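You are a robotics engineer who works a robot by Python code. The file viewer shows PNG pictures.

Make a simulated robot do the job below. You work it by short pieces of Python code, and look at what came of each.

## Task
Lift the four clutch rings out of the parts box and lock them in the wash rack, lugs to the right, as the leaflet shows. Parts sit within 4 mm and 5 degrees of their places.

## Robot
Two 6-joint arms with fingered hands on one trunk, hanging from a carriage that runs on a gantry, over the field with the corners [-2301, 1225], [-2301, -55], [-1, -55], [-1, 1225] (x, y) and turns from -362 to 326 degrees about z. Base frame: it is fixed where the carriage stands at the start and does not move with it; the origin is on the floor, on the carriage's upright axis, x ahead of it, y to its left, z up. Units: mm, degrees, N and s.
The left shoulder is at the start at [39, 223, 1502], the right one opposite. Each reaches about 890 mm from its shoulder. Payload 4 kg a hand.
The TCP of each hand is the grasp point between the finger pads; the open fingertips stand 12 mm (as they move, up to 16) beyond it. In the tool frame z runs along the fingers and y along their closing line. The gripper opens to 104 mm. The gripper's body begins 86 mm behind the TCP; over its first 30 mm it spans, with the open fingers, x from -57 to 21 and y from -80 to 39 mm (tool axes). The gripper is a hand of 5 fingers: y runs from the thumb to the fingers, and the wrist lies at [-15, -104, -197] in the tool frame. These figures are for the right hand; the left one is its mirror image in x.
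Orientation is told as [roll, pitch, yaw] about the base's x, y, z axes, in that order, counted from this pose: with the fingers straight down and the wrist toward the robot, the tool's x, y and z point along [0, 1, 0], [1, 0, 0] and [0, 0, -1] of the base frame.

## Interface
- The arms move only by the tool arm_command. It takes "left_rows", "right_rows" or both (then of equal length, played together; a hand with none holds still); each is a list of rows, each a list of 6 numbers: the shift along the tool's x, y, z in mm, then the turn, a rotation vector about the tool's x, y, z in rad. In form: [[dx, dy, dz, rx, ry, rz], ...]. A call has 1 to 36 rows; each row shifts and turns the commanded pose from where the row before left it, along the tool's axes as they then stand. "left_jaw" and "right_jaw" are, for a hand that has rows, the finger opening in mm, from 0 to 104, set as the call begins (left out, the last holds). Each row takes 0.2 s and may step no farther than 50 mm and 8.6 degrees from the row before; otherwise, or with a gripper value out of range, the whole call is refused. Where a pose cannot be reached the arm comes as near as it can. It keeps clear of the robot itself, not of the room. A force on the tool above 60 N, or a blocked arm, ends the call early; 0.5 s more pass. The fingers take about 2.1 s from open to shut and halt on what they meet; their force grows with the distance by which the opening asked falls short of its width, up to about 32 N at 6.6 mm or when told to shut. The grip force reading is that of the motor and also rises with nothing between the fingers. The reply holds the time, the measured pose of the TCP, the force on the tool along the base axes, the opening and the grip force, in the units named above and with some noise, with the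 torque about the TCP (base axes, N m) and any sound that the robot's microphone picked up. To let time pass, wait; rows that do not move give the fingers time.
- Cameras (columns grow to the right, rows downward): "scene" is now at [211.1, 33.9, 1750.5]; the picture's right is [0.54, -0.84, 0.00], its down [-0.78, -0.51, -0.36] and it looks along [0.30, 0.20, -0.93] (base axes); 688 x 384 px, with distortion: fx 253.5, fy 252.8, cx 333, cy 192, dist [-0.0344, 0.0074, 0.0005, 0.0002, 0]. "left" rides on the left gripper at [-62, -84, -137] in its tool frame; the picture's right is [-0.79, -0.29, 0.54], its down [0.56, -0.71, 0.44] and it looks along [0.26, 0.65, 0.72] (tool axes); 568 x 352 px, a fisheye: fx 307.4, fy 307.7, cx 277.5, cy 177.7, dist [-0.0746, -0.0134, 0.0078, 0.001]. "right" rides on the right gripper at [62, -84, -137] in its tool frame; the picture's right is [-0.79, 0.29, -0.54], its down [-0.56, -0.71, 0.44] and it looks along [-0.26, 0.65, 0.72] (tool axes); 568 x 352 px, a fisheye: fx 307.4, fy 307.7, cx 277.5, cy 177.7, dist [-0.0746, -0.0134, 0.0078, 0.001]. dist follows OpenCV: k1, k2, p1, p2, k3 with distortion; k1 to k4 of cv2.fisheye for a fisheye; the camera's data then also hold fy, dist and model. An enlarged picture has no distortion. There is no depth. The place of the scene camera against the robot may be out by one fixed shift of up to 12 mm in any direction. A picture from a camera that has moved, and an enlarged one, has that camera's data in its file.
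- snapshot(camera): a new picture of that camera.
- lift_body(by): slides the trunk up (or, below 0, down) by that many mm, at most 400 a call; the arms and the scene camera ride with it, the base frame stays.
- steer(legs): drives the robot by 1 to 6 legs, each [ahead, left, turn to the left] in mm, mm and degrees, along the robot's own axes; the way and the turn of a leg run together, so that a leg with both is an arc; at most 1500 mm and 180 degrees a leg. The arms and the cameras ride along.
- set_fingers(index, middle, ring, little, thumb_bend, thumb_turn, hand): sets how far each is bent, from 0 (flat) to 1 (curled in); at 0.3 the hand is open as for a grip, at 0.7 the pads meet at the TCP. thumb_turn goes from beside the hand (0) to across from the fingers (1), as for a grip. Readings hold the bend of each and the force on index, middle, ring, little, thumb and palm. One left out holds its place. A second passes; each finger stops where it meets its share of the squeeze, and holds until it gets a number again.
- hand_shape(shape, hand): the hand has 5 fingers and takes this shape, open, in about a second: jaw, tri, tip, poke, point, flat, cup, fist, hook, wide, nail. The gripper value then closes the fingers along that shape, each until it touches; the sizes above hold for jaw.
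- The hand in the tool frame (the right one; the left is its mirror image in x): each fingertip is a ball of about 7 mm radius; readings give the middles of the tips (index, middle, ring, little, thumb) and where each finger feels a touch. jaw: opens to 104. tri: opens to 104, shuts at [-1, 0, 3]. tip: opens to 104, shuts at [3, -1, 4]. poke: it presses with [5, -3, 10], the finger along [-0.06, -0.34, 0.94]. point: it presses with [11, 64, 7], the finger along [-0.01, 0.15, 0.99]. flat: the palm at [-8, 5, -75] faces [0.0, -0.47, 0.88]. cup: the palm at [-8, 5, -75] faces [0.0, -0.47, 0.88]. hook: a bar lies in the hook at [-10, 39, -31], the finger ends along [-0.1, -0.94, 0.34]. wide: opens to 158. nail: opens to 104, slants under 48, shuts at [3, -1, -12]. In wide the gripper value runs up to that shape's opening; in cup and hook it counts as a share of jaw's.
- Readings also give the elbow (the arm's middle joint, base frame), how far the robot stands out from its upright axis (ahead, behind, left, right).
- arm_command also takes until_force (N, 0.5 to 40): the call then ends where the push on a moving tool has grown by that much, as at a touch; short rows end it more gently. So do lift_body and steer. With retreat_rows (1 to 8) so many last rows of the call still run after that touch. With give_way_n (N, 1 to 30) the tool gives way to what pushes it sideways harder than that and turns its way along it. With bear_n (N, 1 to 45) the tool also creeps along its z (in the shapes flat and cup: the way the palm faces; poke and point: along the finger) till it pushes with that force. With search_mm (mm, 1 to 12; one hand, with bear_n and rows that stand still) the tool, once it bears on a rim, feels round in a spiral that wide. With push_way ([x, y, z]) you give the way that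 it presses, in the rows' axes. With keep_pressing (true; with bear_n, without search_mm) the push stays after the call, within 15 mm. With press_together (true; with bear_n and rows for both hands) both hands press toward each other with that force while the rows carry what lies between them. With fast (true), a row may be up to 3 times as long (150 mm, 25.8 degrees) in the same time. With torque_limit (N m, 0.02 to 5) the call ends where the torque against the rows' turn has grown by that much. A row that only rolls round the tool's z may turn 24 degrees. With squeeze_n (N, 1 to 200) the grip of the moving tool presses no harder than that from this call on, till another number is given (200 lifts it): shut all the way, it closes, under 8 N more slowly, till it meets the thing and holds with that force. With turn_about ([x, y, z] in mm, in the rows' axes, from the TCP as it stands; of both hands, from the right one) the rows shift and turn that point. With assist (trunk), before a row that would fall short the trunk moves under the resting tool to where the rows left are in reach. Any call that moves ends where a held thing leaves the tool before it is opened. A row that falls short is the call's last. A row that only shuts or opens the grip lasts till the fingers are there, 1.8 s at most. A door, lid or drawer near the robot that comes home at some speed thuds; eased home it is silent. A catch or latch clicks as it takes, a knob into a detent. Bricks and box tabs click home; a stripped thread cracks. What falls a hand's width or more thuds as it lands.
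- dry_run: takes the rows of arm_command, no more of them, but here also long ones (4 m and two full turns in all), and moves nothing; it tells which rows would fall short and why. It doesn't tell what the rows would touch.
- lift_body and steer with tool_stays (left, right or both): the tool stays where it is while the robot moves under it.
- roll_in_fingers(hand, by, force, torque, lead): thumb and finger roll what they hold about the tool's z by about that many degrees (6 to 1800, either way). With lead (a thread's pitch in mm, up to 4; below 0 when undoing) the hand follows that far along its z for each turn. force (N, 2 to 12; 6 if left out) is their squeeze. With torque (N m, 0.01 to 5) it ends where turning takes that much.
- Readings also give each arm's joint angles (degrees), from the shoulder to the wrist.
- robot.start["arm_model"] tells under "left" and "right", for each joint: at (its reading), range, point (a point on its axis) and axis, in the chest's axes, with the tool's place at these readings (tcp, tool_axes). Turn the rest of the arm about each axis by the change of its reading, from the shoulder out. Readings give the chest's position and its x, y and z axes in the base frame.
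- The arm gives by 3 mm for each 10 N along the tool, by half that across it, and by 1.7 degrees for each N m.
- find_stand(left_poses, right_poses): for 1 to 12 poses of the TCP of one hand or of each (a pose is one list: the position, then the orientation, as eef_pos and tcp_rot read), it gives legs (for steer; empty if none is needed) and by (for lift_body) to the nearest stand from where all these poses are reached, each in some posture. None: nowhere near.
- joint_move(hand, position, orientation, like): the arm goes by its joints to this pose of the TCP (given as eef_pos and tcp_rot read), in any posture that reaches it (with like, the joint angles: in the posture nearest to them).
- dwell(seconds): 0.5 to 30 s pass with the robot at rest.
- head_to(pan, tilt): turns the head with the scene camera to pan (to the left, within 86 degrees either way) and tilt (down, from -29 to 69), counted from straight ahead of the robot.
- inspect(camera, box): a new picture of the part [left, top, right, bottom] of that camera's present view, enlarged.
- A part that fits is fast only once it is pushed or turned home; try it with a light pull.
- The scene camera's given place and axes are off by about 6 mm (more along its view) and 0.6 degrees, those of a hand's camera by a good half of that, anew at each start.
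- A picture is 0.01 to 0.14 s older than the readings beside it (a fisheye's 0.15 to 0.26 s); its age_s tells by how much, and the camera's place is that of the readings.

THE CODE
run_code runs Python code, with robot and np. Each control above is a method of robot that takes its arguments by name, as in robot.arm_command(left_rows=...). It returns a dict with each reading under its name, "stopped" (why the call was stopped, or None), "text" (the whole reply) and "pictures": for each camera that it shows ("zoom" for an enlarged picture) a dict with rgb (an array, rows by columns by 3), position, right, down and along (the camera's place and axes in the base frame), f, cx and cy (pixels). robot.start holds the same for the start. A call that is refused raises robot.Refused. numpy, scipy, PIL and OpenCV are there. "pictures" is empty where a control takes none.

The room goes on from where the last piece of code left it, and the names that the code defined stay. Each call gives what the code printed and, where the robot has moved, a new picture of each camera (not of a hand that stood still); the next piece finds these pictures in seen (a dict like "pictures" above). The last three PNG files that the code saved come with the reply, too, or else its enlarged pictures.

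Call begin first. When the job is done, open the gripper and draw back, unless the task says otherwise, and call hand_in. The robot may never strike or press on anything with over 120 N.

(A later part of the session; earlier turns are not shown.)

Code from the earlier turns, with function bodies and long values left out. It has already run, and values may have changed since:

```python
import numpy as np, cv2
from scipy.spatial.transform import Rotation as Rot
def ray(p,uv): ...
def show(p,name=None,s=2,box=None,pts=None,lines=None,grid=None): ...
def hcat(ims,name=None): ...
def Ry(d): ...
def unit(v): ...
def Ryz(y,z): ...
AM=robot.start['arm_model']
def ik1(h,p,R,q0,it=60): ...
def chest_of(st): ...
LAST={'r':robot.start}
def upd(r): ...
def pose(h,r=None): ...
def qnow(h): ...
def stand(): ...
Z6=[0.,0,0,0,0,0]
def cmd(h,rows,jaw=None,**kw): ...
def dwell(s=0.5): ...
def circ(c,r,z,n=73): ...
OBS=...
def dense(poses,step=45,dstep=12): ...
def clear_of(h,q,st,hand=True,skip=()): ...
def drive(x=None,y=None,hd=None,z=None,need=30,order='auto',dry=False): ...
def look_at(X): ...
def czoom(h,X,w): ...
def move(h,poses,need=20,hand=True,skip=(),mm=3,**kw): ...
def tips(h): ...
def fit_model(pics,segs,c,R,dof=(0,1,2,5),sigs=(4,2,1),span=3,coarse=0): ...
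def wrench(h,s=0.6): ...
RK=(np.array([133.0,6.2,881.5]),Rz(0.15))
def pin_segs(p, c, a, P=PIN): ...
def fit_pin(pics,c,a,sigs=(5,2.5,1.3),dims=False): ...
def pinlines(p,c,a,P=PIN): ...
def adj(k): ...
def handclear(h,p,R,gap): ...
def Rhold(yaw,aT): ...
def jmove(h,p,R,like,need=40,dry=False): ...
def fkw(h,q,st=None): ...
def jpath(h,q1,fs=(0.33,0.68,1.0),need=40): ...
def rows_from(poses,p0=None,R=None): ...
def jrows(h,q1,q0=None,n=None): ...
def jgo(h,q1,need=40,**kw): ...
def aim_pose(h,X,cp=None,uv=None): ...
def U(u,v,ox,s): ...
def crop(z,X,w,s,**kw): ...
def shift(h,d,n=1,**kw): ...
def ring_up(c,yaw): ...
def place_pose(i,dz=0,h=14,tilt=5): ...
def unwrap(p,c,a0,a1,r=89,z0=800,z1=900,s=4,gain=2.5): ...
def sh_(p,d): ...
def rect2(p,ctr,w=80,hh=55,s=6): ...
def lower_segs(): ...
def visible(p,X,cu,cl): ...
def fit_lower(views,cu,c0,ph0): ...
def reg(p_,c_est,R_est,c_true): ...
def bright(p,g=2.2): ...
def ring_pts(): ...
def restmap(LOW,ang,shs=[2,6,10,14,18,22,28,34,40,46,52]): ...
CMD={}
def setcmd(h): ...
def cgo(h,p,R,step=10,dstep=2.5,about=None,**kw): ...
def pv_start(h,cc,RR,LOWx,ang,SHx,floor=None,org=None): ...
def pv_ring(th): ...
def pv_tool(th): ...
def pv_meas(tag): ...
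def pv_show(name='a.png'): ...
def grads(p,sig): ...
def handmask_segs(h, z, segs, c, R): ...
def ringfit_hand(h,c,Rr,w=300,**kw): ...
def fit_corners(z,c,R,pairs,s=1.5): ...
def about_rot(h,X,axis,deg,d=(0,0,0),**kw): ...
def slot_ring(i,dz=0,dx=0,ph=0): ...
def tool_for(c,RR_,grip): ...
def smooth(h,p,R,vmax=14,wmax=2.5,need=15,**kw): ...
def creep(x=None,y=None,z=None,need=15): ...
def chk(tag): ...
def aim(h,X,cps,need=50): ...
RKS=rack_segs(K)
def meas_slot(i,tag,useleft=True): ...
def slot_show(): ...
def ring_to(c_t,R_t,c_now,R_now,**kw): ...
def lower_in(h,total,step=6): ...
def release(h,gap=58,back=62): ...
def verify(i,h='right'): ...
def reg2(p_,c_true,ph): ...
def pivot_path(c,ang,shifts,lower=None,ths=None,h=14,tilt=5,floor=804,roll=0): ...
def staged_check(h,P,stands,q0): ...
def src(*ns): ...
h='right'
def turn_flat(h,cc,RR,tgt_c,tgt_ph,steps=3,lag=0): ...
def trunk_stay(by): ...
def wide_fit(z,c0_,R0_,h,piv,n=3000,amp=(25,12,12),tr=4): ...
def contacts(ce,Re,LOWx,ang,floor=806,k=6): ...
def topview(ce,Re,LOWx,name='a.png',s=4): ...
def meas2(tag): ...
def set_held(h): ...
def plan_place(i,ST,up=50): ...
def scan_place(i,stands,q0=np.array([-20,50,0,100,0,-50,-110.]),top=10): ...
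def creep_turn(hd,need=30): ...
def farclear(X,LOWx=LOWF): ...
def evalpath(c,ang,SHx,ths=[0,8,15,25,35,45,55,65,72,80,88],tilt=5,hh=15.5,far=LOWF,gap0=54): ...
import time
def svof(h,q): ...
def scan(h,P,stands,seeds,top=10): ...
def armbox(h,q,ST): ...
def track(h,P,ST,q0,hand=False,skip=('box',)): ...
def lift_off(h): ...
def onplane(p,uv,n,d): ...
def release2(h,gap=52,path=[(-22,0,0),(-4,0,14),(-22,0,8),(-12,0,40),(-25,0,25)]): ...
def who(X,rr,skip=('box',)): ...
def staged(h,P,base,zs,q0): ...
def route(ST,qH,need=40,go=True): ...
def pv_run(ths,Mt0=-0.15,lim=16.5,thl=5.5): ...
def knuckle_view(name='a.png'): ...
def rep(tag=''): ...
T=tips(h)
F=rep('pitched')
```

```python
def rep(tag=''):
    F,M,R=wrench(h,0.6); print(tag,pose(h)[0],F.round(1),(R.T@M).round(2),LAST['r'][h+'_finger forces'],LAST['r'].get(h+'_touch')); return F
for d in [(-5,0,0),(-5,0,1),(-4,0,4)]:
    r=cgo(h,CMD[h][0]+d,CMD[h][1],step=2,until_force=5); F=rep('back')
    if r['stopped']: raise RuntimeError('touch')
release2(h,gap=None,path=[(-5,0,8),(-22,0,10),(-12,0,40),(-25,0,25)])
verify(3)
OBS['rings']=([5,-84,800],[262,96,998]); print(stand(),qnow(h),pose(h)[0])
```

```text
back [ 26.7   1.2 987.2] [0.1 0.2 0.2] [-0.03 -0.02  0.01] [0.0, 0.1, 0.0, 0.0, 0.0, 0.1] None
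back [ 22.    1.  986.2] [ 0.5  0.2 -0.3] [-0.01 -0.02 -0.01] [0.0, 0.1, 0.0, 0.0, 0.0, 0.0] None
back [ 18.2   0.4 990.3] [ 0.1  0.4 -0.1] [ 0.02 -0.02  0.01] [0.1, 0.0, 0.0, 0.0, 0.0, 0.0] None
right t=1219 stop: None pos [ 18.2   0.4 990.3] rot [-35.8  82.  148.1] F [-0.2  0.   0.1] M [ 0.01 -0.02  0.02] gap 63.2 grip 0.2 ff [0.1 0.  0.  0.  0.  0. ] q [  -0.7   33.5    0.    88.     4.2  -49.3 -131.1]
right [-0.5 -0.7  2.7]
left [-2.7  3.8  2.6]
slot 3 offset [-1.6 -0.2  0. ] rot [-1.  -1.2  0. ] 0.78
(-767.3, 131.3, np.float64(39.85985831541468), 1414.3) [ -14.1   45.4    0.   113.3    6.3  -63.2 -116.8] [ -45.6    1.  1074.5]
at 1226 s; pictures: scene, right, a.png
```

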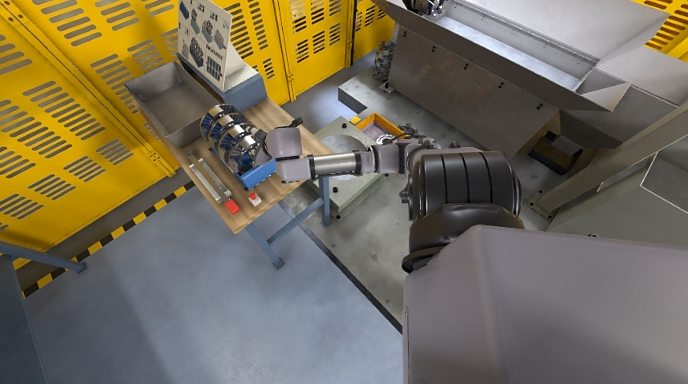

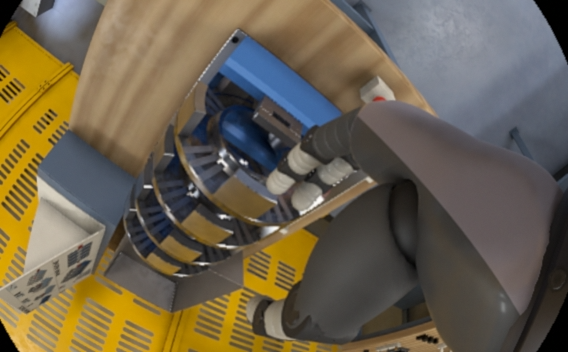

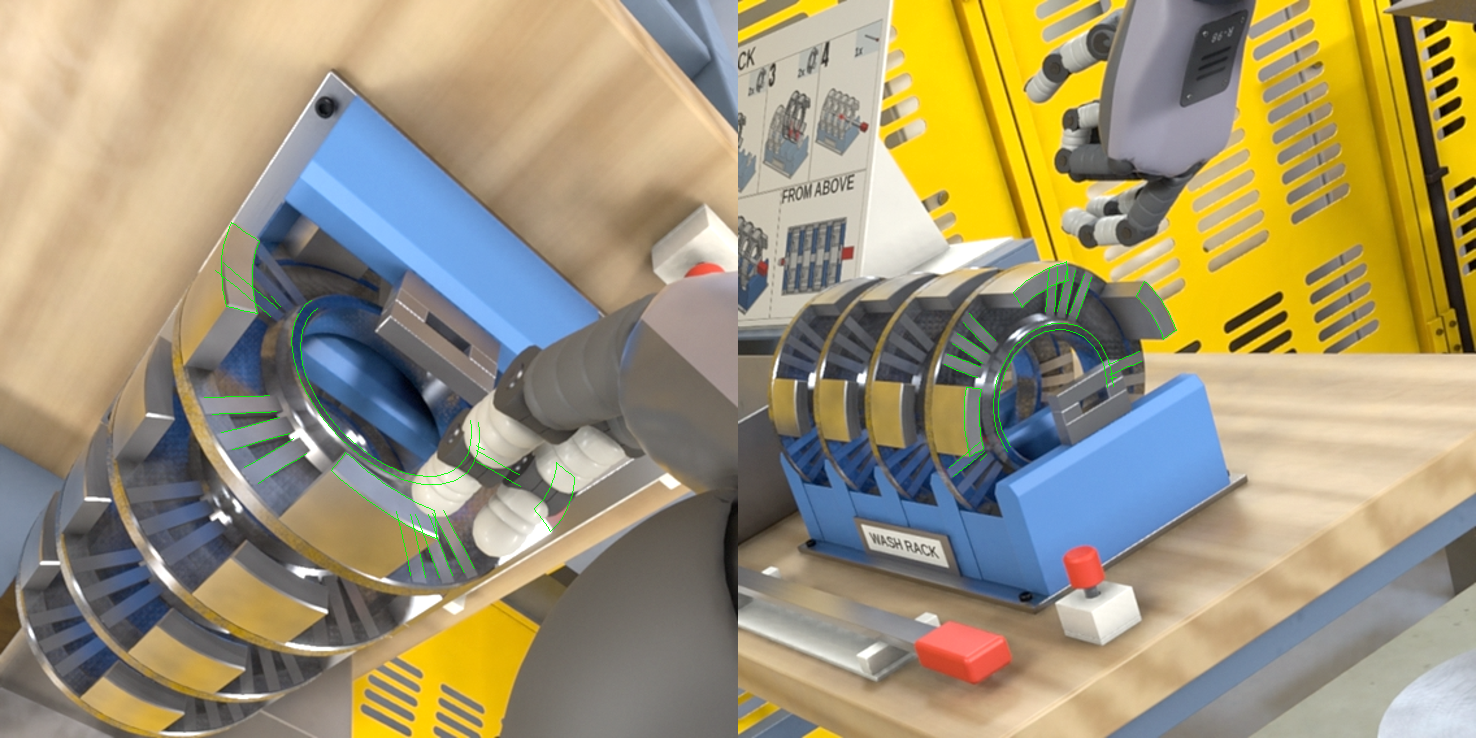

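```python
RD=Ryz([0,-1,0],[0,0,-1]); print(RD)
PB=[(np.array(p,float),RD) for p in [(90,177,950),(90,177,822),(90,177,930),(-80,177,930),(-240,120,920),(-240,6,908),(-140,6,908),(-40,6,908),(-40,6,980),(-200,6,980),(-200,6,908),(-37,6,908)]]
t0=time.time()
GG=[(x,y,hd,z) for x in [-3,-100,-200] for y in [480,560,640] for hd in [-90,-75,-60] for z in [1400,1470,1540]]
res=scan('right',PB,GG,[np.array([0,25,0,80,0,-50,0.])],top=12); print(time.time()-t0)
```

```text
[[ 1.  0.  0.]
 [ 0. -1.  0.]
 [ 0.  0. -1.]]
((-3, 640, -60, 1540), 0, 40, 22, array([ -4., -23.,   0.,  79., -51., -47.,  48.]), array([ 13.,   3.,   0.,  57., -23., -40.,  44.]))
5.1615681648254395
at 1226 s; pictures: none, as the robot has not moved
```

```python
PBd=dense(PB,90,12); print(len(PBd))
t0=time.time()
GG=[(x,y,hd,z) for x in [-3,-150,-300] for y in [560,660,760] for hd in [-90,-70,-50] for z in [1400,1480]]
res=scan('right',PBd,GG,[np.array([0,10,0,80,-20,-50,20.])],top=12); print(time.time()-t0)
print(AM['right'] if isinstance(AM,dict) else AM)
```

```text
21
((-3, 760, -50, 1480), 18, 57, 22, array([  6.,  -5.,   0.,  85., -30., -64.,  46.]), array([ 21.,  18.,   0.,  52.,  -7., -44.,  41.]))
((-3, 760, -50, 1400), 17, 36, 22, array([  8.,  -6.,   0.,  98., -29., -77.,  38.]), array([ 18.,  22.,   0.,  72.,  -2., -61.,  39.]))
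((-3, 660, -50, 1480), 6, 61, 22, array([ -6., -17.,   0.,  97., -41., -62.,  44.]), array([  3.,  15.,   0.,  79., -12., -54.,  47.]))
((-150, 760, -50, 1400), 5, 65, 22, array([ 24., -18.,   0.,  72., -43., -71.,  49.]), array([ 34.,   6.,   0.,  51., -20., -56.,  45.]))
4.4015069007873535
{'at': [23.4, 23.73, 0.0, 88.47, 23.86, -75.0, -0.65], 'range': [[-66.0, 170.0], [-23.0, 147.0], [0.0, 0.0], [2.0, 144.0], [-164.0, 164.0], [-115.0, 115.0], [-172.0, 172.0]], 'point': [[40.0, -152.3, 0.0], [40.0, -223.0, 0.0], [77.5, -264.5, -86.7], [192.9, -361.5, -277.1], [294.8, -374.7, -265.8], [489.0, -439.5, -187.6], [522.1, -439.5, -231.5]], 'axis': [[0.0, -1.0, 0.0], [-0.9178, 0.0, -0.3971], [0.0, 0.0, 0.0], [-0.1598, -0.9155, 0.3693], [0.9272, -0.0108, 0.3745], [-0.009, -0.9999, -0.0063], [0.6018, -0.0004, -0.7987]], 'slides': [False, False, False, False, False, False, False], 'tcp': [593.4, -424.6, -384.8], 'tool_axes': [[-0.0001, 1.0, -0.0005], [1.0, 0.0001, -0.0001], [-0.0001, -0.0005, -1.0]]}
at 1226 s; pictures: none, as the robot has not moved
```

```python
t0=time.time()
GG=[(x,y,hd,z) for x in [-3,-150,-300,-450] for y in [560,660,760] for hd in [-40,-25,-10,5] for z in [1400,1480]]
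res=scan('right',PBd,GG,[np.array([0,10,0,80,-20,-50,50.])],top=0)
for a in sorted(res,key=lambda a:-min(a[2]*2,a[3]))[:12]: print(a[1:])
a=sorted(res,key=lambda a:-min(a[2]*2,a[3]))[0]
staged('right',PB,a[1][:3],[a[1][3]]*len(PB),a[5]); print(time.time()-t0)
```

```text
((-300, 760, -25, 1400), 23, 55, 22, array([ 29.,   0.,   0.,  66., -34., -80.,  67.]), array([ 27.,  22.,   0.,  55., -12., -63.,  62.]))
((-3, 760, -40, 1480), 20, 45, 22, array([ -2.,   6.,   0.,  94., -23., -69.,  56.]), array([  7.,  30.,   0.,  63.,   1., -47.,  52.]))
((-150, 760, -40, 1480), 17, 44, 22, array([ 17.,  -6.,   0.,  69., -38., -66.,  60.]), array([ 27.,  16.,   0.,  44., -17., -46.,  55.]))
((-150, 760, -25, 1480), 15, 35, 22, array([  5.,   9.,   0.,  85., -25., -75.,  69.]), array([  5.,  32.,   0.,  63.,  -2., -52.,  68.]))
((-150, 760, -40, 1400), 15, 58, 22, array([ 18.,  -8.,   0.,  83., -36., -78.,  51.]), array([ 23.,  18.,   0.,  65., -10., -63.,  49.]))
((-300, 560, -10, 1480), 14, 42, 22, array([  6.,  -9.,   0.,  82., -46., -84.,  84.]), array([ -9.,  19.,   0.,  88., -18., -75.,  88.]))
((-450, 560, -10, 1400), 13, 27, 22, array([ 34., -10.,   0.,  57., -45., -88.,  86.]), array([ 17.,  13.,   0.,  75., -24., -84.,  78.]))
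((-300, 660, -25, 1400), 11, 45, 22, array([ 22., -12.,   0.,  76., -45., -84.,  67.]), array([ 15.,  16.,   0.,  78., -18., -76.,  65.]))
((-300, 660, -25, 1480), 11, 21, 22, array([ 21., -10.,   0.,  62., -46., -73.,  77.]), array([ 16.,  13.,   0.,  60., -23., -61.,  72.]))
((-300, 760, -10, 1480), 11, 18, 22, array([ 14.,  16.,   0.,  70., -21., -77.,  81.]), array([  9.,  35.,   0.,  52.,  -1., -53.,  77.]))
((-150, 660, -40, 1480), 5, 64, 22, array([  6., -18.,   0.,  81., -49., -66.,  60.]), array([ 10.,  10.,   0.,  71., -21., -58.,  58.]))
((-150, 560, -25, 1480), 3, 29, 22, array([-10., -20.,   0.,  97., -54., -71.,  69.]), array([-17.,  16.,   0.,  97., -21., -68.,  78.]))
(-300, 760, -25, 1400) e0 [ 29.   0.   0.  66. -34. -80.  67.] mm 23 sv 99 (121, 'rings', 11)
(-300, 760, -25, 1400) e0 [ 33.   0.   0.  34. -40. -57.  84.] mm 23 sv 55 (85, 'bar', 11)
(-300, 760, -25, 1400) e0 [ 29.   0.   0.  63. -34. -77.  69.] mm 23 sv 95 (112, 'rings', 11)
(-300, 760, -25, 1400) e0 [  2.  13.   0.  98. -21. -85.  65.] mm 30 sv 100 (142, 'rings', 11)
(-300, 760, -25, 1400) e0 [-28.  47.   0. 109.   3. -72.  90.] mm 35 sv 59 (196, 'rings', 10)
(-300, 760, -25, 1400) e0 [-13.  49.   0.  86.  12. -61.  77.] mm 53 sv 77 (164, 'rings', 10)
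(-300, 760, -25, 1400) e0 [  8.  34.   0.  75.   0. -67.  65.] mm 48 sv 97 (70, 'rings', 10)
(-300, 760, -25, 1400) e0 [ 27.  23.   0.  55. -12. -64.  61.] mm 46 sv 83 (22, 'rings', 10)
(-300, 760, -25, 1400) e0 [ 26.  26.   0.  69.  -8. -76.  58.] mm 39 sv 94 (85, 'rings', 11)
(-300, 760, -25, 1400) e0 [ -9.  53.   0.  95.  17. -72.  76.] mm 43 sv 59 (161, 'rings', 10)
(-300, 760, -25, 1400) e0 [ -4.  42.   0.  82.   7. -64.  71.] mm 51 sv 87 (126, 'rings', 10)
(-300, 760, -25, 1400) e0 [ 27.  22.   0.  55. -12. -63.  62.] mm 45 sv 82 (22, 'rings', 10)
11.199620485305786
at 1226 s; pictures: none, as the robot has not moved
```

```python
STA=(-280,760,-26,1420)
c,C=chest_of(STA[:3]+(1600,)); qB,e=ik1(h,C.T@(np.array([0,177,1150.])-c),C.T@RD,np.array([2,13,0,98,-21,-85,65.]),80); print(qB,e)
s=np.array(stand()); s[3]=1600; q0=qnow(h); ql=qnow('left')
print('jgo',[round(clear_of(h,q0+(qB-q0)*f,s)) for f in np.linspace(0,1,13)],[round(svof(h,q0+(qB-q0)*f)) for f in np.linspace(0,1,13)])
W=[s,np.r_[-600,560,s[2],1600],np.r_[-600,560,-26,1600],np.r_[STA[:3],1600],np.array(STA,float)]
for a,b in zip(W[:-1],W[1:]):
    print(b,[round(clear_of(h,qB,a+(b-a)*f)) for f in np.linspace(0,1,6)],[round(clear_of('left',ql,a+(b-a)*f)) for f in np.linspace(0,1,6)])
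print({k:v for k,v in LAST['r'].items() if 'out' in k or 'reach' in k or 'elbow' in k})
```

```text
[ 13.26   5.88   0.    89.8  -26.99 -85.6   61.41] 0.00021139190295524783
jgo [200, 193, 186, 180, 174, 168, 163, 159, 156, 154, 154, 156, 160] [59, 66, 72, 77, 83, 87, 91, 94, 97, 100, 103, 105, 107]
[-600.    560.     39.86 1600.  ] [160, 174, 222, 289, 364, 442] [527, 463, 407, 356, 297, 252]
[-600  560  -26 1600] [442, 304, 191, 158, 229, 335] [252, 248, 241, 242, 253, 277]
[-280  760  -26 1600] [335, 280, 230, 189, 154, 141] [277, 257, 242, 230, 224, 223]
[-280.  760.  -26. 1420.] [141, 106, 72, 41, 14, 4] [223, 187, 151, 115, 79, 43]
{'left_elbow': [-999.9, 521.1, 1156.4], 'right_elbow': [-460.2, -223.9, 1168.0], 'stands out': [491.0, 94.0, 530.0, 575.0]}
at 1226 s; pictures: none, as the robot has not moved
```

```python
s=stand(); drive(s[0],s[1],s[2],1600)
r=upd(robot.hand_shape(shape='jaw',hand=h)); cmd(h,[Z6]*4,jaw=44)
jgo(h,qB)
drive(-600,560,s[2],1600); drive(-600,560,-26,1600); drive(*STA[:3],1600)
dwell(0.6); print(pose(h),pose('left')[0],qnow('left'))
look_at([100,120,830]); z=czoom('scene',[110,150,830],130); show(z,s=1.6).save('a.png')
```

```text
drive clearance 49
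stand [-767.5   130.6    39.86 1596.8 ]
jgo clear 151
right t=1243 stop: None pos [-121.1  147.5 1147.2] rot [ -0.4  -0.1 -24. ] F [-0.8  0.1  0. ] M [-0.01 -0.01 -0.04] gap 44.9 grip 0.0 ff [0.1 0.  0.  0.  0.  0.1] q [ 13.2   5.8   0.   89.6 -27.3 -85.6  61.2]
   > right joints allow a turn about the tool's z of: [70.0, -170.0]
drive clearance 157
stand [-597.8   560.1    39.86 1601.9 ]
drive clearance 155
stand [-599.    560.3   -25.77 1600.8 ]
drive clearance 139
stand [-285.6   757.4   -25.58 1603.3 ]
(array([  -2.7,  177.3, 1147.4]), array([[ 1.  ,  0.01, -0.01],
       [ 0.01, -1.  , -0.  ],
       [-0.01,  0.  , -1.  ]])) [ 181.6  746.6 1314.2] [  0.7  41.5   0.  125.   94.1 -63.3 -29.5]
at 1256 s; pictures: scene, right, left, a.png
```

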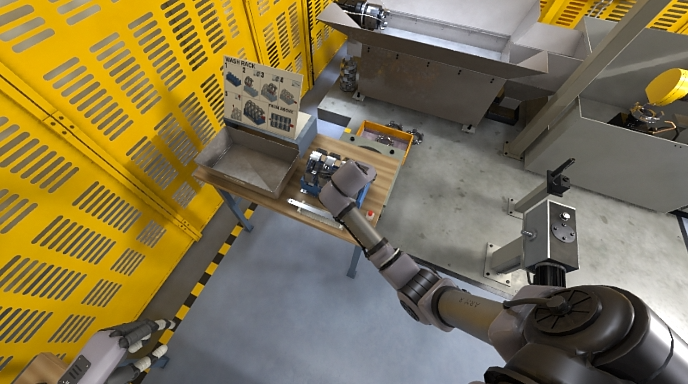

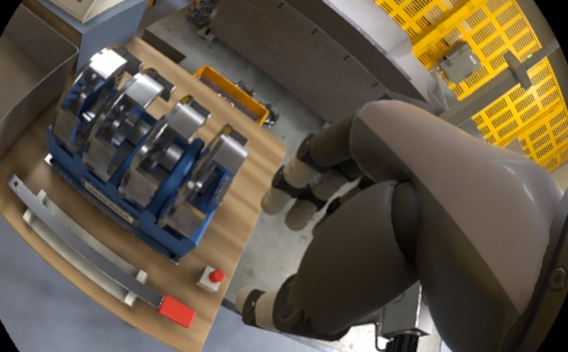

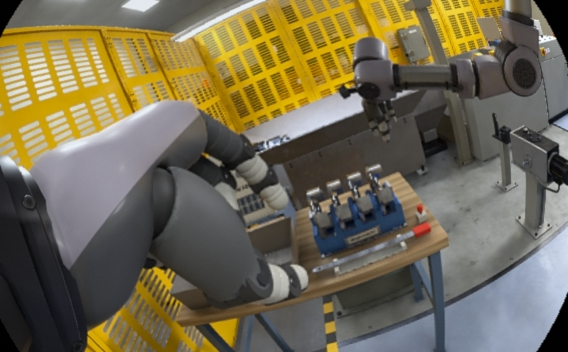

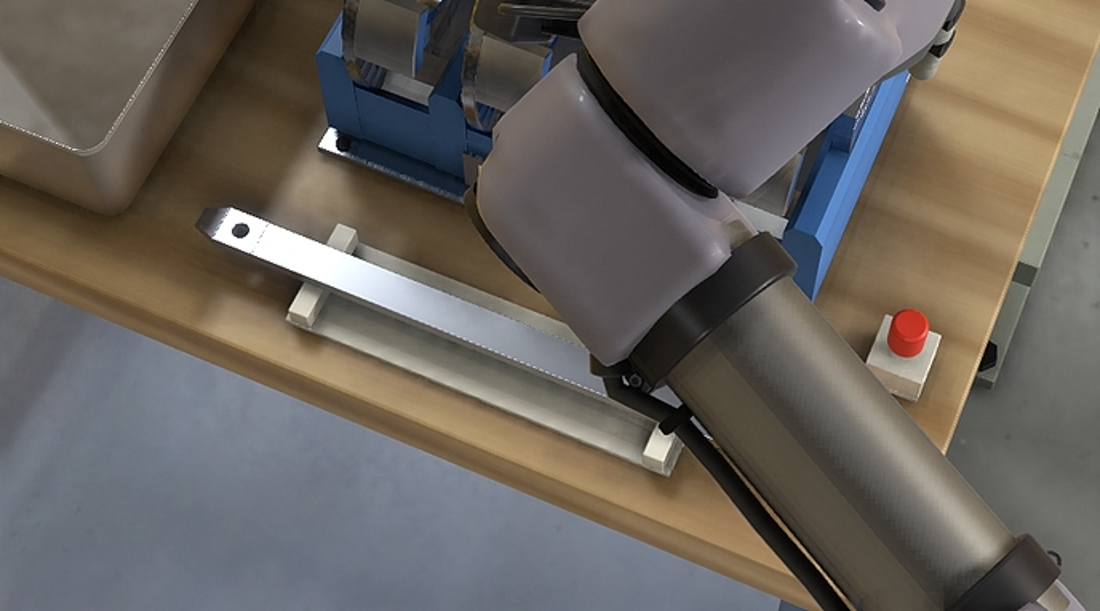

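```python
creep(z=1500)
print(aim('left',[150,150,840],[(220,520,1180),(200,560,1200),(180,620,1220)])); dwell(0.6)
def reg_rack(cam,X=[133,6,860],w=200):
    z=czoom(cam,X,w); S=handmask_segs(cam,z,RKS,*RK); M,T=S; W=M@RK[1].T+RK[0]
    ck,Rk,sk=fit_model([z],S,*RK,dof=(0,1,2),sigs=(3,1.5)); return RK[0]-ck,sk,z
zs={}
for cam in ['right','left']:
    off,sk,z=reg_rack(cam); print(cam,off,sk)
    zs[cam]=[czoom(cam,X,w) for X,w in [([285,177,823],50 if cam=='right' else 40),([-35,177,820],70 if cam=='right' else 50)]]
hcat([show(bright(p_,1.2),s=1.6) for p_ in zs['right']],'a.png'); hcat([show(bright(p_,1.2),s=1.6) for p_ in zs['left']],'b.png')
```

```text
drive clearance 45
creep None [-284.8   757.2   -25.58 1498.4 ] 1262.5
path {'q': array([ 24.2, -17.4,   0. ,  89.1,  24.9, -71. , -46.1]), 'mm': 6, 'cl': 93, 'sv': 74}
left t=1265 stop: None pos [ 259.   554.7 1141.4] rot [ -3.3 -23.6 -75.5] F [-0.6  0.5 -0.2] M [ 0.01 -0.03  0.02] gap 38.4 grip 0.0 ff [0.1 0.  0.1 0.  0.1 0.1] q [ 19.8 -11.6   0.  100.   34.3 -79.  -43.3]
   > left hand out of reach, approached as far as the arm can: row 9 (row 9: the arm would meet the robot's body; short by 25.0 mm and 2.0 degrees)
   > left joints allow a turn about the tool's z of: [80.0, 0.0]
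True
right [-0.4   1.39  0.78] 0.5896633751335997
left [-2.3  -1.83 -1.67] 0.6332123951367603
at 1266 s; pictures: scene, right, left, a.png, b.png
```

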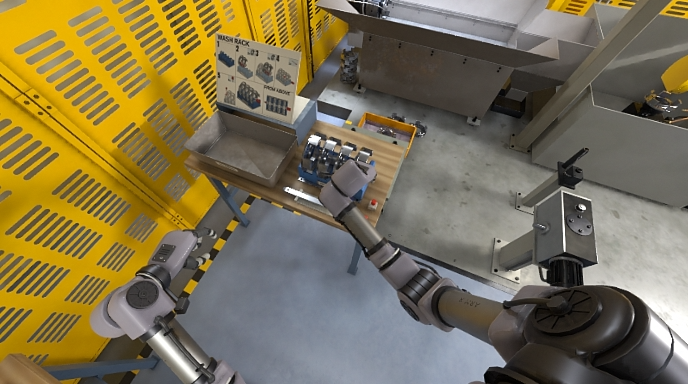

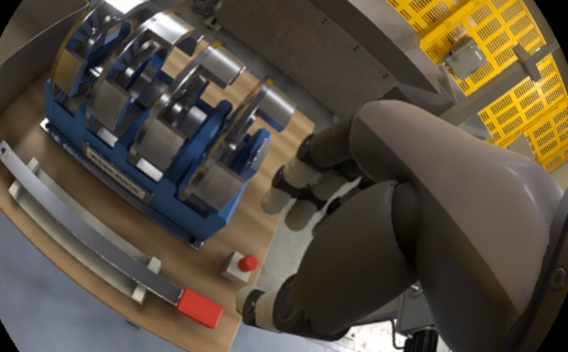

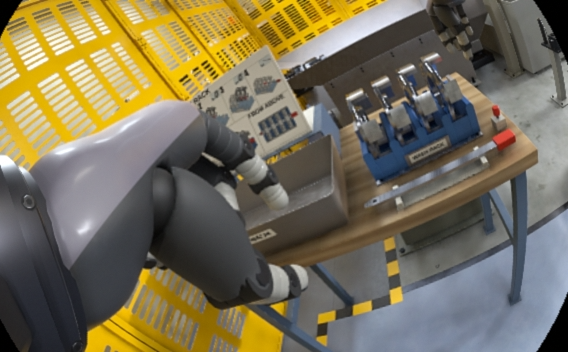

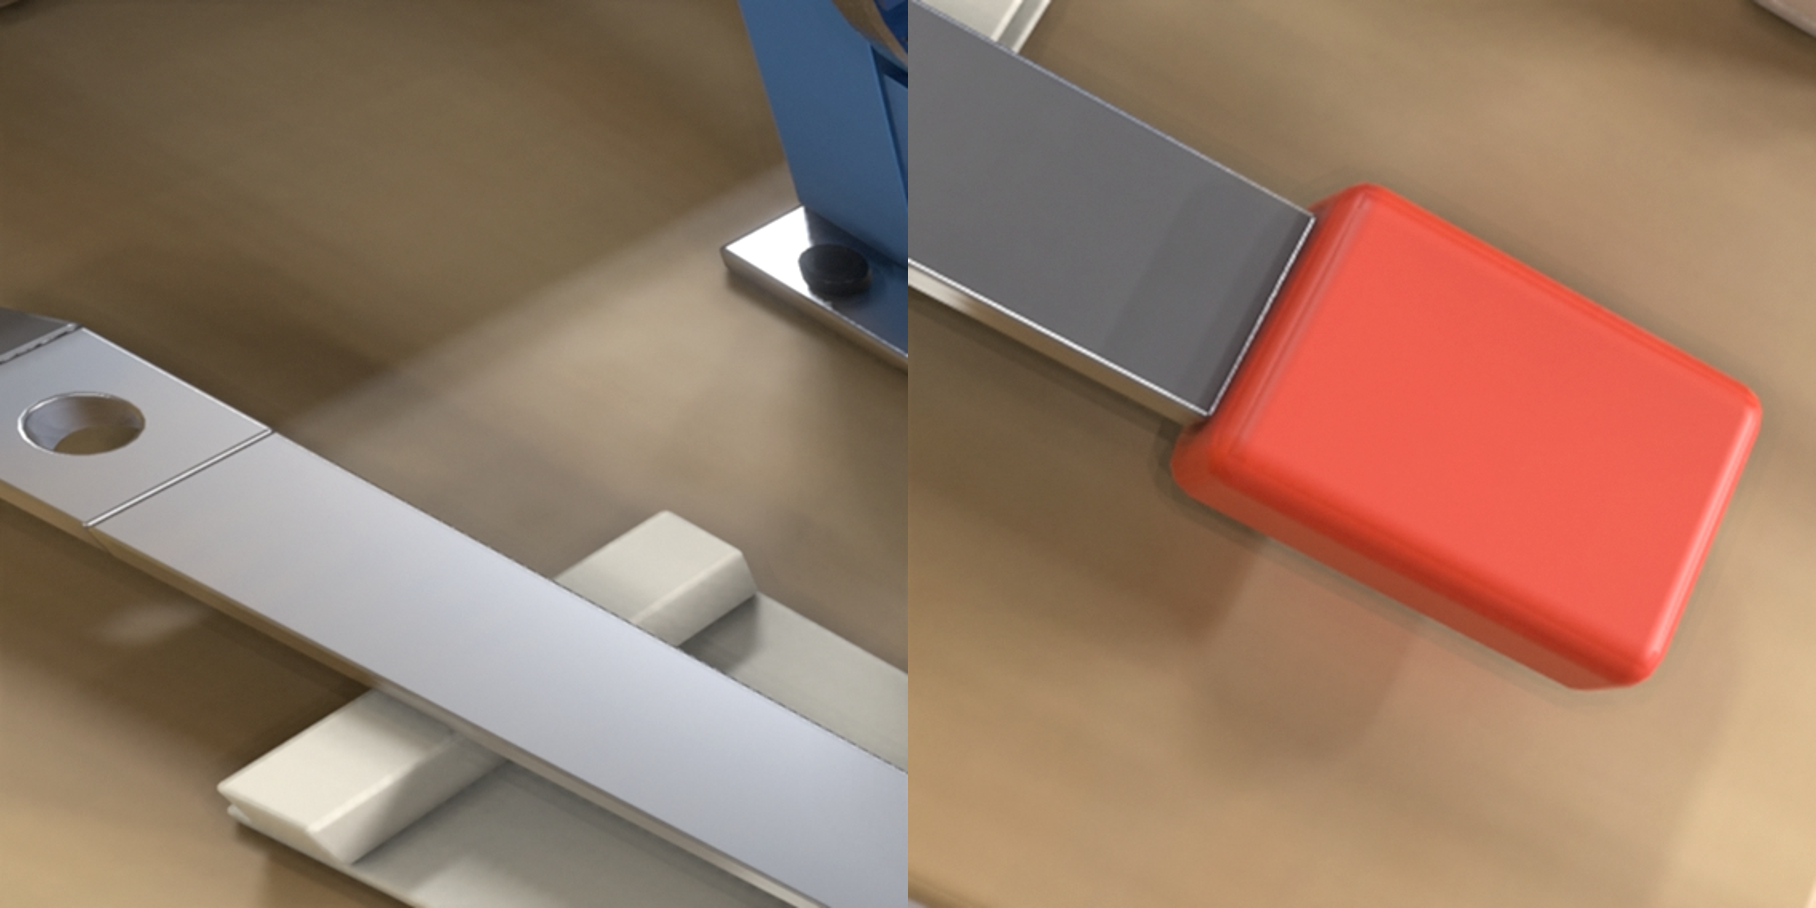

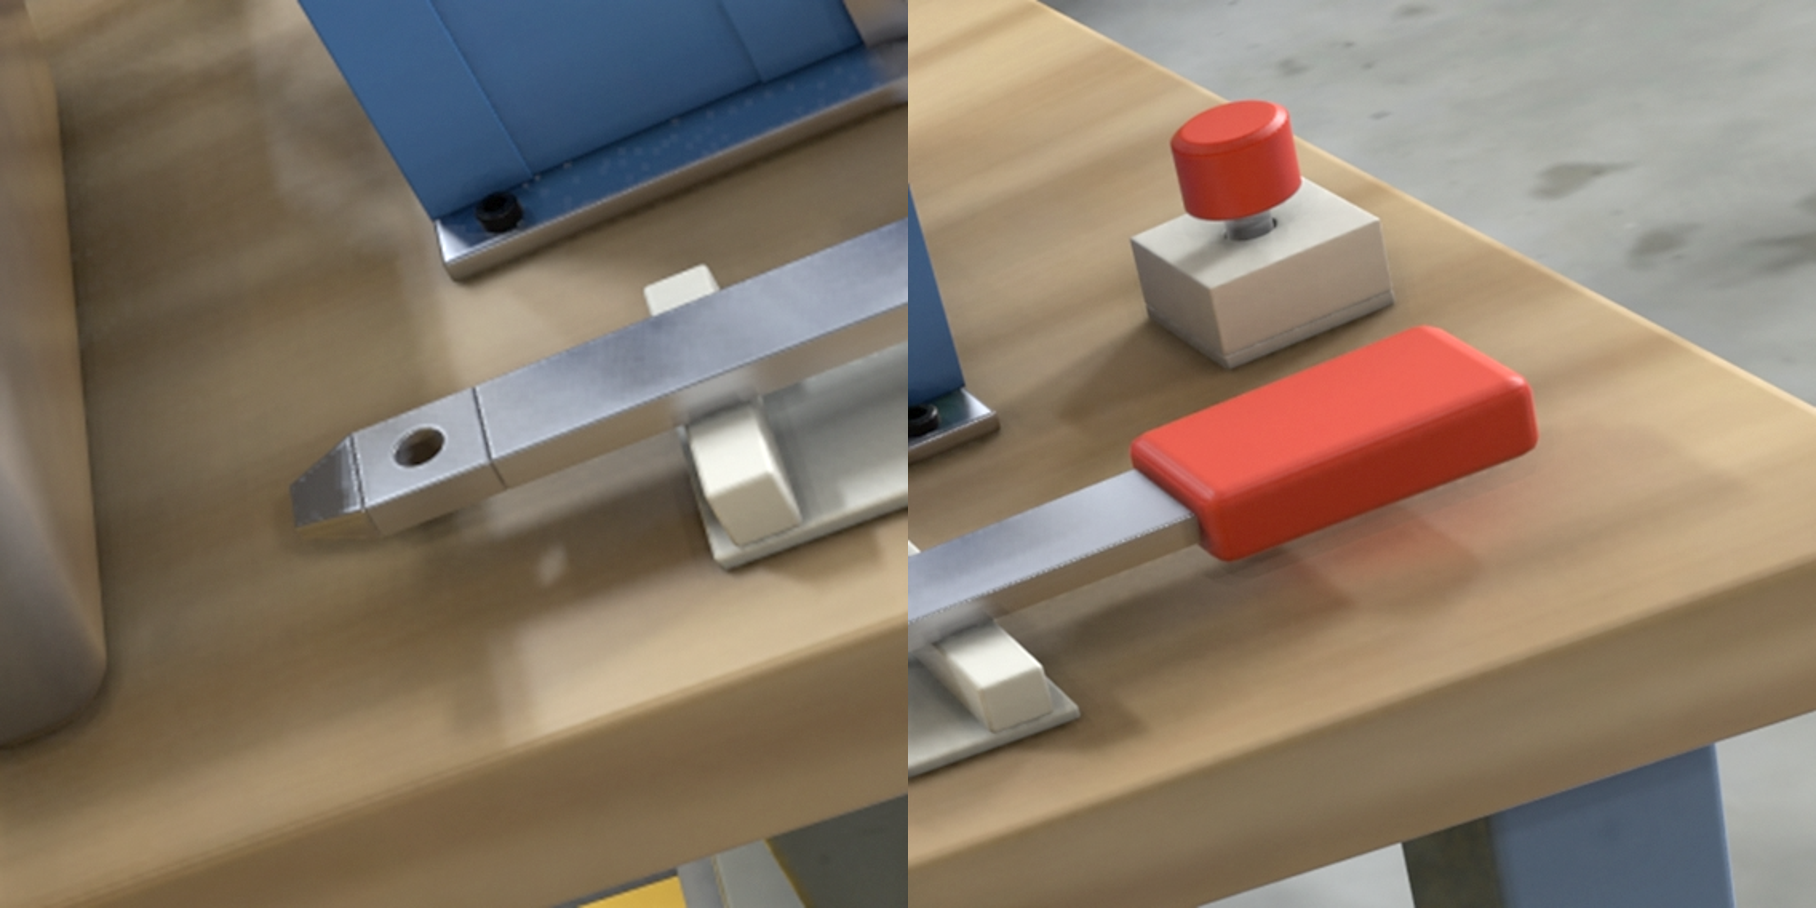

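```python
offs={'right':np.array([-0.4,1.39,0.78]),'left':np.array([-2.3,-1.83,-1.67])}
ZR=[dict(p_,position=p_['position']+offs['right']) for p_ in zs['right']]; ZL=[dict(p_,position=p_['position']+offs['left']) for p_ in zs['left']]
px=lambda u,v,ox=0,s=1.6:((u-ox+.5)/s-.5,(v+.5)/s-.5)
def tri2(obs):
    A=np.zeros((3,3)); b=np.zeros(3); L_=[]
    for p_,uv in obs:
        d=unit(ray(p_,uv)); M=np.eye(3)-np.outer(d,d); A+=M; b+=M@p_['position']; L_.append((M,p_['position']))
    X=np.linalg.solve(A,b); return X,max(np.linalg.norm(M@(X-o)) for M,o in L_)
for nm,k,a,b in [('seam far',0,(272,431),(476,388)),('seam near',0,(88,525),(489,459)),('hole',0,(82,423),(420,447)),('taper far',0,(80,327),(353,436)),
                 ('junc far',1,(1313,217),(1135,470)),('junc near',1,(1211,414),(1194,517)),('h ff',1,(1365,190),(1137,443)),('h fn',1,(1222,455),(1212,497)),('h rn',1,(1645,665),(1524,385)),('h rf',1,(1752,402),(1432,330))]:
    X,e=tri2([(ZR[k],px(*a,ox=908*k)),(ZL[k],px(*b,ox=908*k))]); print(nm,X.round(1),round(e,2))
ey=np.array([0,1.,0]); ez=np.array([0,0,1.])
for nm,k,b,y in [('seam near top',0,(489,459),187),('seam bottom',0,(503,488),187),('taper near',0,(363,505),187),('taper bottom',0,(378,533),187),('junc top',1,(1194,517),187),('junc bottom',1,(1199,545),187),('hb f',1,(1225,560),192),('hb r',1,(1537,440),192),('ht f',1,(1212,497),192)]:
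    print(nm,onplane(ZL[k],px(*b,ox=908*k),ey,y).round(1))
for z_ in [822,824]:
    print('tip',[onplane(ZL[0],px(*b),ez,z_).round(1) for b in [(291,490),(295,527)]])
```

```text
seam far [274.8 166.3 826.6] 0.49
seam near [274.8 187.4 827.2] 0.18
hole [286.8 176.9 827. ] 0.45
taper far [298.7 166.3 826.4] 0.43
junc far [-15.2 166.1 826.6] 0.42
junc near [-15.5 186.8 825.9] 0.61
h ff [-18.  162.2 830.3] 0.41
h fn [-17.3 190.9 832.6] 0.36
h rn [-68.7 189.9 830.4] 0.35
h rf [-68.9 162.2 829.6] 0.01
seam near top [274.8 187.  826.8]
seam bottom [275.4 187.  819.4]
taper near [298.4 187.  827.1]
taper bottom [298.9 187.  819.8]
junc top [-14.8 187.  826.1]
junc bottom [-14.5 187.  818.5]
hb f [-16.2 192.  816.5]
hb r [-67.9 192.  817.7]
ht f [-16.5 192.  833.6]
tip [array([313. , 169.5, 822. ]), array([313.3, 179.9, 822. ])]
tip [array([312.3, 171.9, 824. ]), array([312.6, 182.3, 824. ])]
at 1266 s; pictures: none, as the robot has not moved
```

```python
BW,BT=10.5,3.55; XS,XH,XT,XE=290.1,302.1,314.0,328.0; TW,TH=5.2,1.4
def bar_edges(parts='all'):
    E=[]
    if parts in('all','shaft'):
        for y,z in [(BW,BT),(-BW,BT),(BW,-BT)]: E.append(([0,y,z],[XT,y,z]))
        E+=[([0,-BW,BT],[0,BW,BT]),([0,BW,BT],[0,BW,-BT])]
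    if parts in('all','tip'):
        if parts=='tip':
            for y,z in [(BW,BT),(-BW,BT),(BW,-BT)]: E.append(([250,y,z],[XT,y,z]))
        for x in (XS,XT): E+=[([x,-BW,BT],[x,BW,BT]),([x,BW,BT],[x,BW,-BT])]
        E+=[([XT,s*BW,BT],[XE,s*TW,TH]) for s in (1,-1)]+[([XT,BW,-BT],[XE,TW,-TH]),([XE,-TW,TH],[XE,TW,TH])]
        C_=circ([XH,0],4.5,BT,17); E+=list(zip(C_[:-1],C_[1:]))
    return np.array(E,float)
def esegs(E,step=2.0):
    M=[];T=[]
    for a,b in E:
        L_=np.linalg.norm(b-a); n=max(1,int(L_/(step if L_<40 else 5)))
        for k in range(n): M.append(a+(b-a)*(k+.5)/n); T.append((b-a)/n)
    return np.array(M),np.array(T)
BS=esegs(bar_edges()); BTS=esegs(bar_edges('tip'),1.0)
def barlines(c,R,parts='all'): return [e@R.T+c for e in bar_edges(parts)]
cb,Rb=np.array([-15.3,176.6,823.0]),np.eye(3)
pics=[]
for cam,X,w in [('right',[60,177,823],200),('left',[140,177,823],110)]:
    z=czoom(cam,X,w); pics.append(dict(z,position=z['position']+offs[cam]))
cb,Rb,sb=fit_model(pics+[ZL[0],ZR[1]],BS,cb,Rb,dof=range(6),sigs=(2.5,1.3)); print(cb,np.degrees(Rot.from_matrix(Rb).as_rotvec()),sb)
hcat([show(bright(p_,1.2),s=1.6,lines=barlines(cb,Rb)) for p_ in pics],'a.png'); hcat([show(bright(p_,1.2),s=1.6,lines=barlines(cb,Rb)) for p_ in [ZL[0],ZR[0]]],'b.png')
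```

```text
[-15.81 177.17 824.13] [-0.99  0.24 -0.11] 0.5713837134904899
at 1266 s; pictures: a.png, b.png
```

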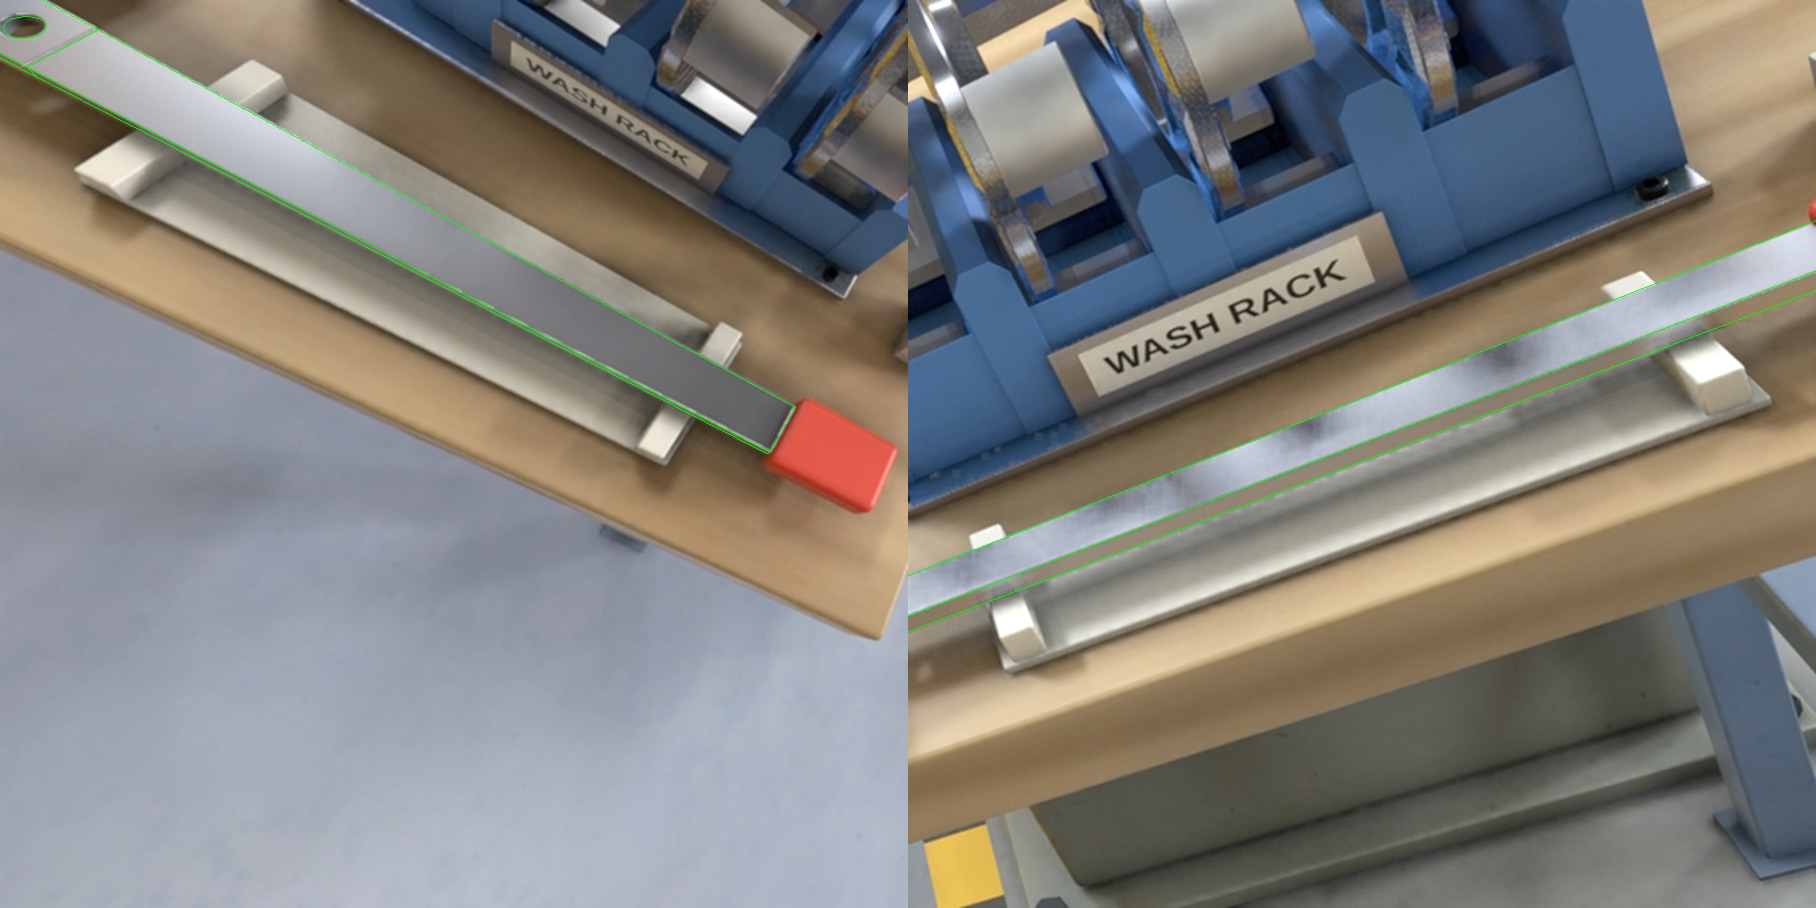

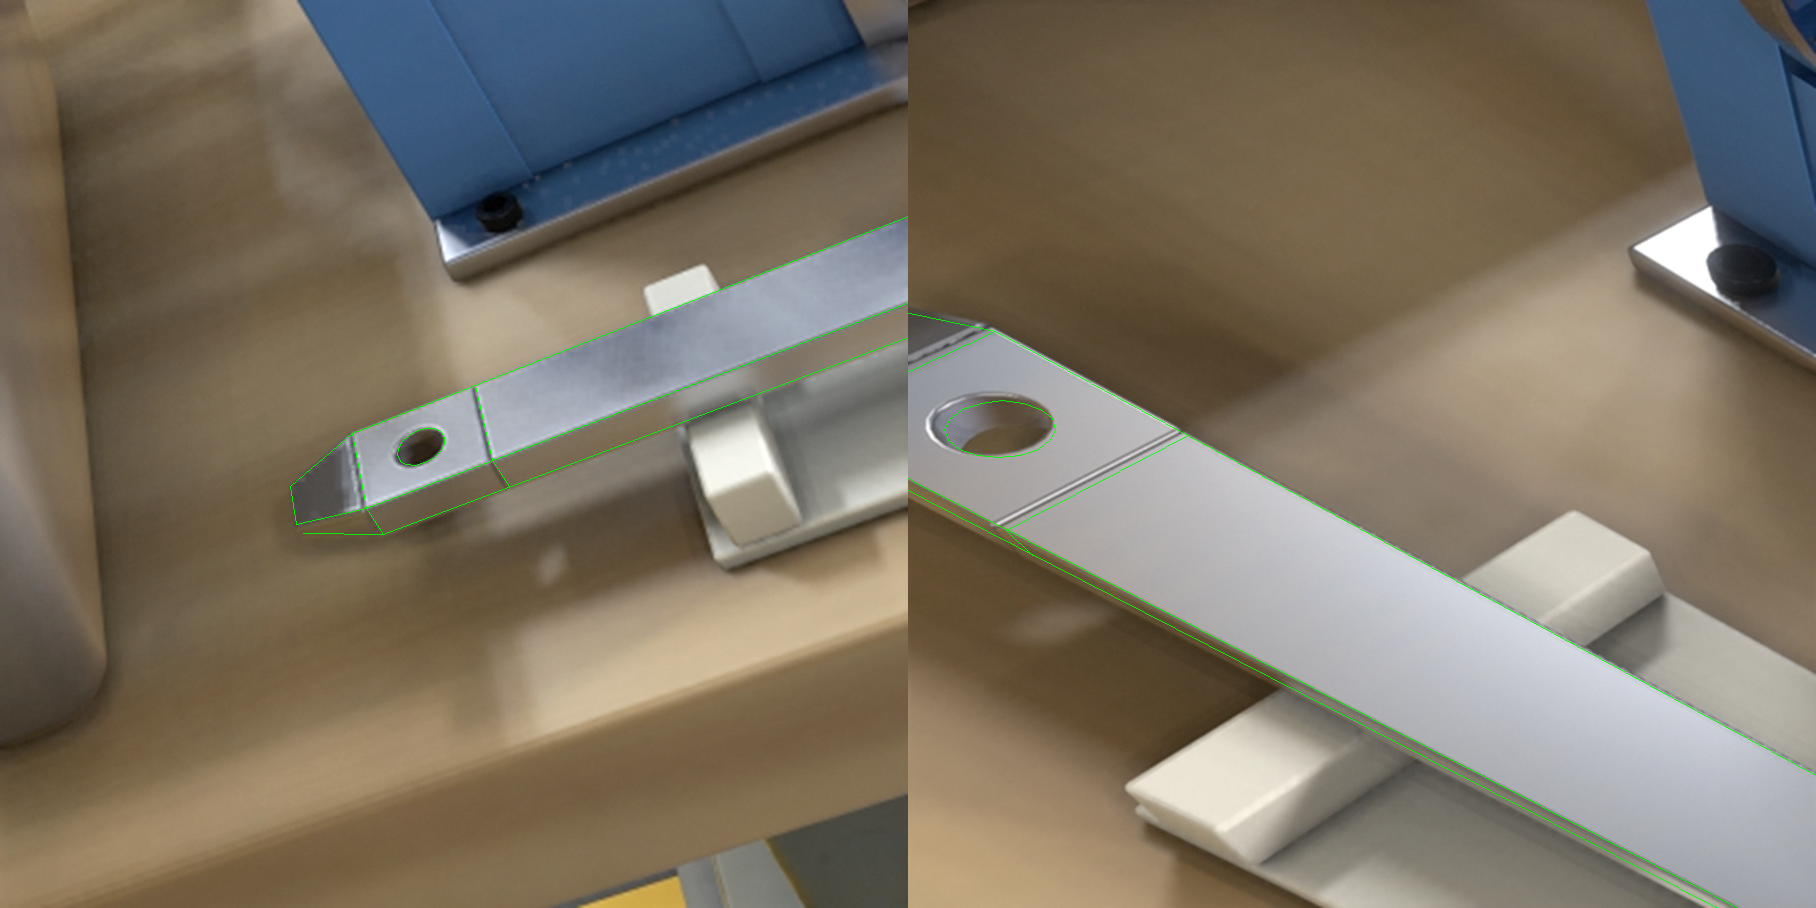

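```python
RG=Ry(-5)@RD; print(RG.round(3))
PB=[(np.array(p,float),RG) for p in [(85,177,950),(85,177,826),(85,177,930),(-80,177,930),(-255,120,920),(-255,6,911),(-140,6,911),(-32,6,911),(-32,6,980),(-170,6,990),(-170,6,915),(-37,6,911)]]
PBd=dense(PB,90,12)
GG=[(x,y,hd,z) for x in [-160,-220,-280] for y in [720,760] for hd in [-36,-30,-24] for z in [1400,1430]]
res=scan('right',PBd,GG,[np.array([20,0,0,70,-30,-70,60.])],top=0)
for a in sorted(res,key=lambda a:-min(a[2]*2,a[3]))[:8]: print(a[1:],round(clear_of('left',qnow('left'),a[1])))
print(LAST['r']['left_elbow'])
```

```text
[[ 1.    0.    0.09]
 [ 0.   -1.    0.  ]
 [ 0.09  0.   -1.  ]]
((-280, 760, -24, 1430), 25, 56, 30, array([ 21.,   3.,   0.,  73., -29., -75.,  70.]), array([ 20.,  26.,   0.,  58.,  -7., -57.,  66.])) 233
((-220, 760, -30, 1430), 23, 54, 30, array([ 17.,   0.,   0.,  80., -30., -74.,  64.]), array([ 18.,  24.,   0.,  63.,  -6., -57.,  61.])) 256
((-280, 720, -24, 1430), 22, 56, 30, array([ 18.,  -1.,   0.,  78., -34., -77.,  70.]), array([ 14.,  24.,   0.,  69.,  -9., -63.,  69.])) 272
((-160, 760, -36, 1430), 21, 52, 30, array([ 13.,  -2.,   0.,  85., -30., -73.,  58.]), array([ 17.,  23.,   0.,  66.,  -5., -57.,  56.])) 259
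((-280, 760, -30, 1430), 20, 48, 30, array([ 26.,  -3.,   0.,  66., -35., -71.,  68.]), array([ 29.,  18.,   0.,  50., -13., -54.,  62.])) 256
((-280, 760, -30, 1400), 20, 61, 30, array([ 26.,  -3.,   0.,  70., -34., -75.,  65.]), array([ 27.,  20.,   0.,  57., -11., -60.,  60.])) 243
((-220, 720, -30, 1430), 18, 54, 30, array([ 13.,  -5.,   0.,  84., -35., -76.,  64.]), array([ 12.,  22.,   0.,  73.,  -8., -62.,  64.])) 272
((-220, 760, -36, 1430), 17, 63, 30, array([ 21.,  -6.,   0.,  73., -35., -70.,  62.]), array([ 26.,  17.,   0.,  55., -12., -54.,  56.])) 263
[-53.4, 818.8, 1194.7]
at 1266 s; pictures: none, as the robot has not moved
```

```python
move(h,[(np.array([85,177,pose(h)[0][2]]),RG)],need=25)
creep(z=1420,need=15)
cmd(h,[Z6]*3,jaw=42); move(h,[(np.array([85,177,872.]),RG)],need=10,hand=False); dwell(0.6)
def bar_pics(cb,Rb,tipzoom=True):
    out=[]; offs={}
    for cam in ['right','left']:
        off,sk,z=reg_rack(cam,w=200 if cam=='right' else 130); offs[cam]=off
    t=pose(h)[0]
    for cam,X,w in [('right',t+[20,0,-(t[2]-cb[2])],330),('left',cb+Rb@[140,0,0],130)]:
        z=czoom(cam,X,w); out.append(dict(z,position=z['position']+offs[cam]))
    return out,offs
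pics,offs=bar_pics(cb,Rb); print(offs)
cb2,Rb2,sb=fit_model(pics,BS,cb,Rb,dof=range(6),sigs=(2.5,1.3)); print(cb2,np.degrees(Rot.from_matrix(Rb2).as_rotvec()),sb)
T=[x+offs['right'] for x in tips(h)]; print(np.array(T).round(1))
hcat([show(bright(p_,1.2),s=1.6,lines=barlines(cb2,Rb2),pts=T) for p_ in pics],'a.png')
```

```text
path {'q': array([ 23.5,   0.9,   0. ,  74.5, -30.7, -77.8,  67.1]), 'mm': 24, 'cl': 40, 'sv': 105}
right t=1268 stop: None pos [  84.   177.9 1045.6] rot [  4.9  -0.1 -89.8] F [0.2 0.5 0.4] M [ 0.   -0.02 -0.01] gap 44.9 grip 0.0 ff [0.  0.  0.1 0.1 0.  0. ] q [ 23.4   0.9   0.   74.6 -30.8 -77.8  66.9]
   > right joints allow a turn about the tool's z of: [80.0, -160.0]
drive clearance -1
Traceback (most recent call last):
  File "code180", line 2, in <module>
    creep(z=1420,need=15)
    ~~~~~^^^^^^^^^^^^^^^^
  File "code80", line 19, in creep
    if cl<need: raise RuntimeError('not clear')
                ^^^^^^^^^^^^^^^^^^^^^^^^^^^^^^^
RuntimeError: not clear
at 1268 s; pictures: scene, right
```

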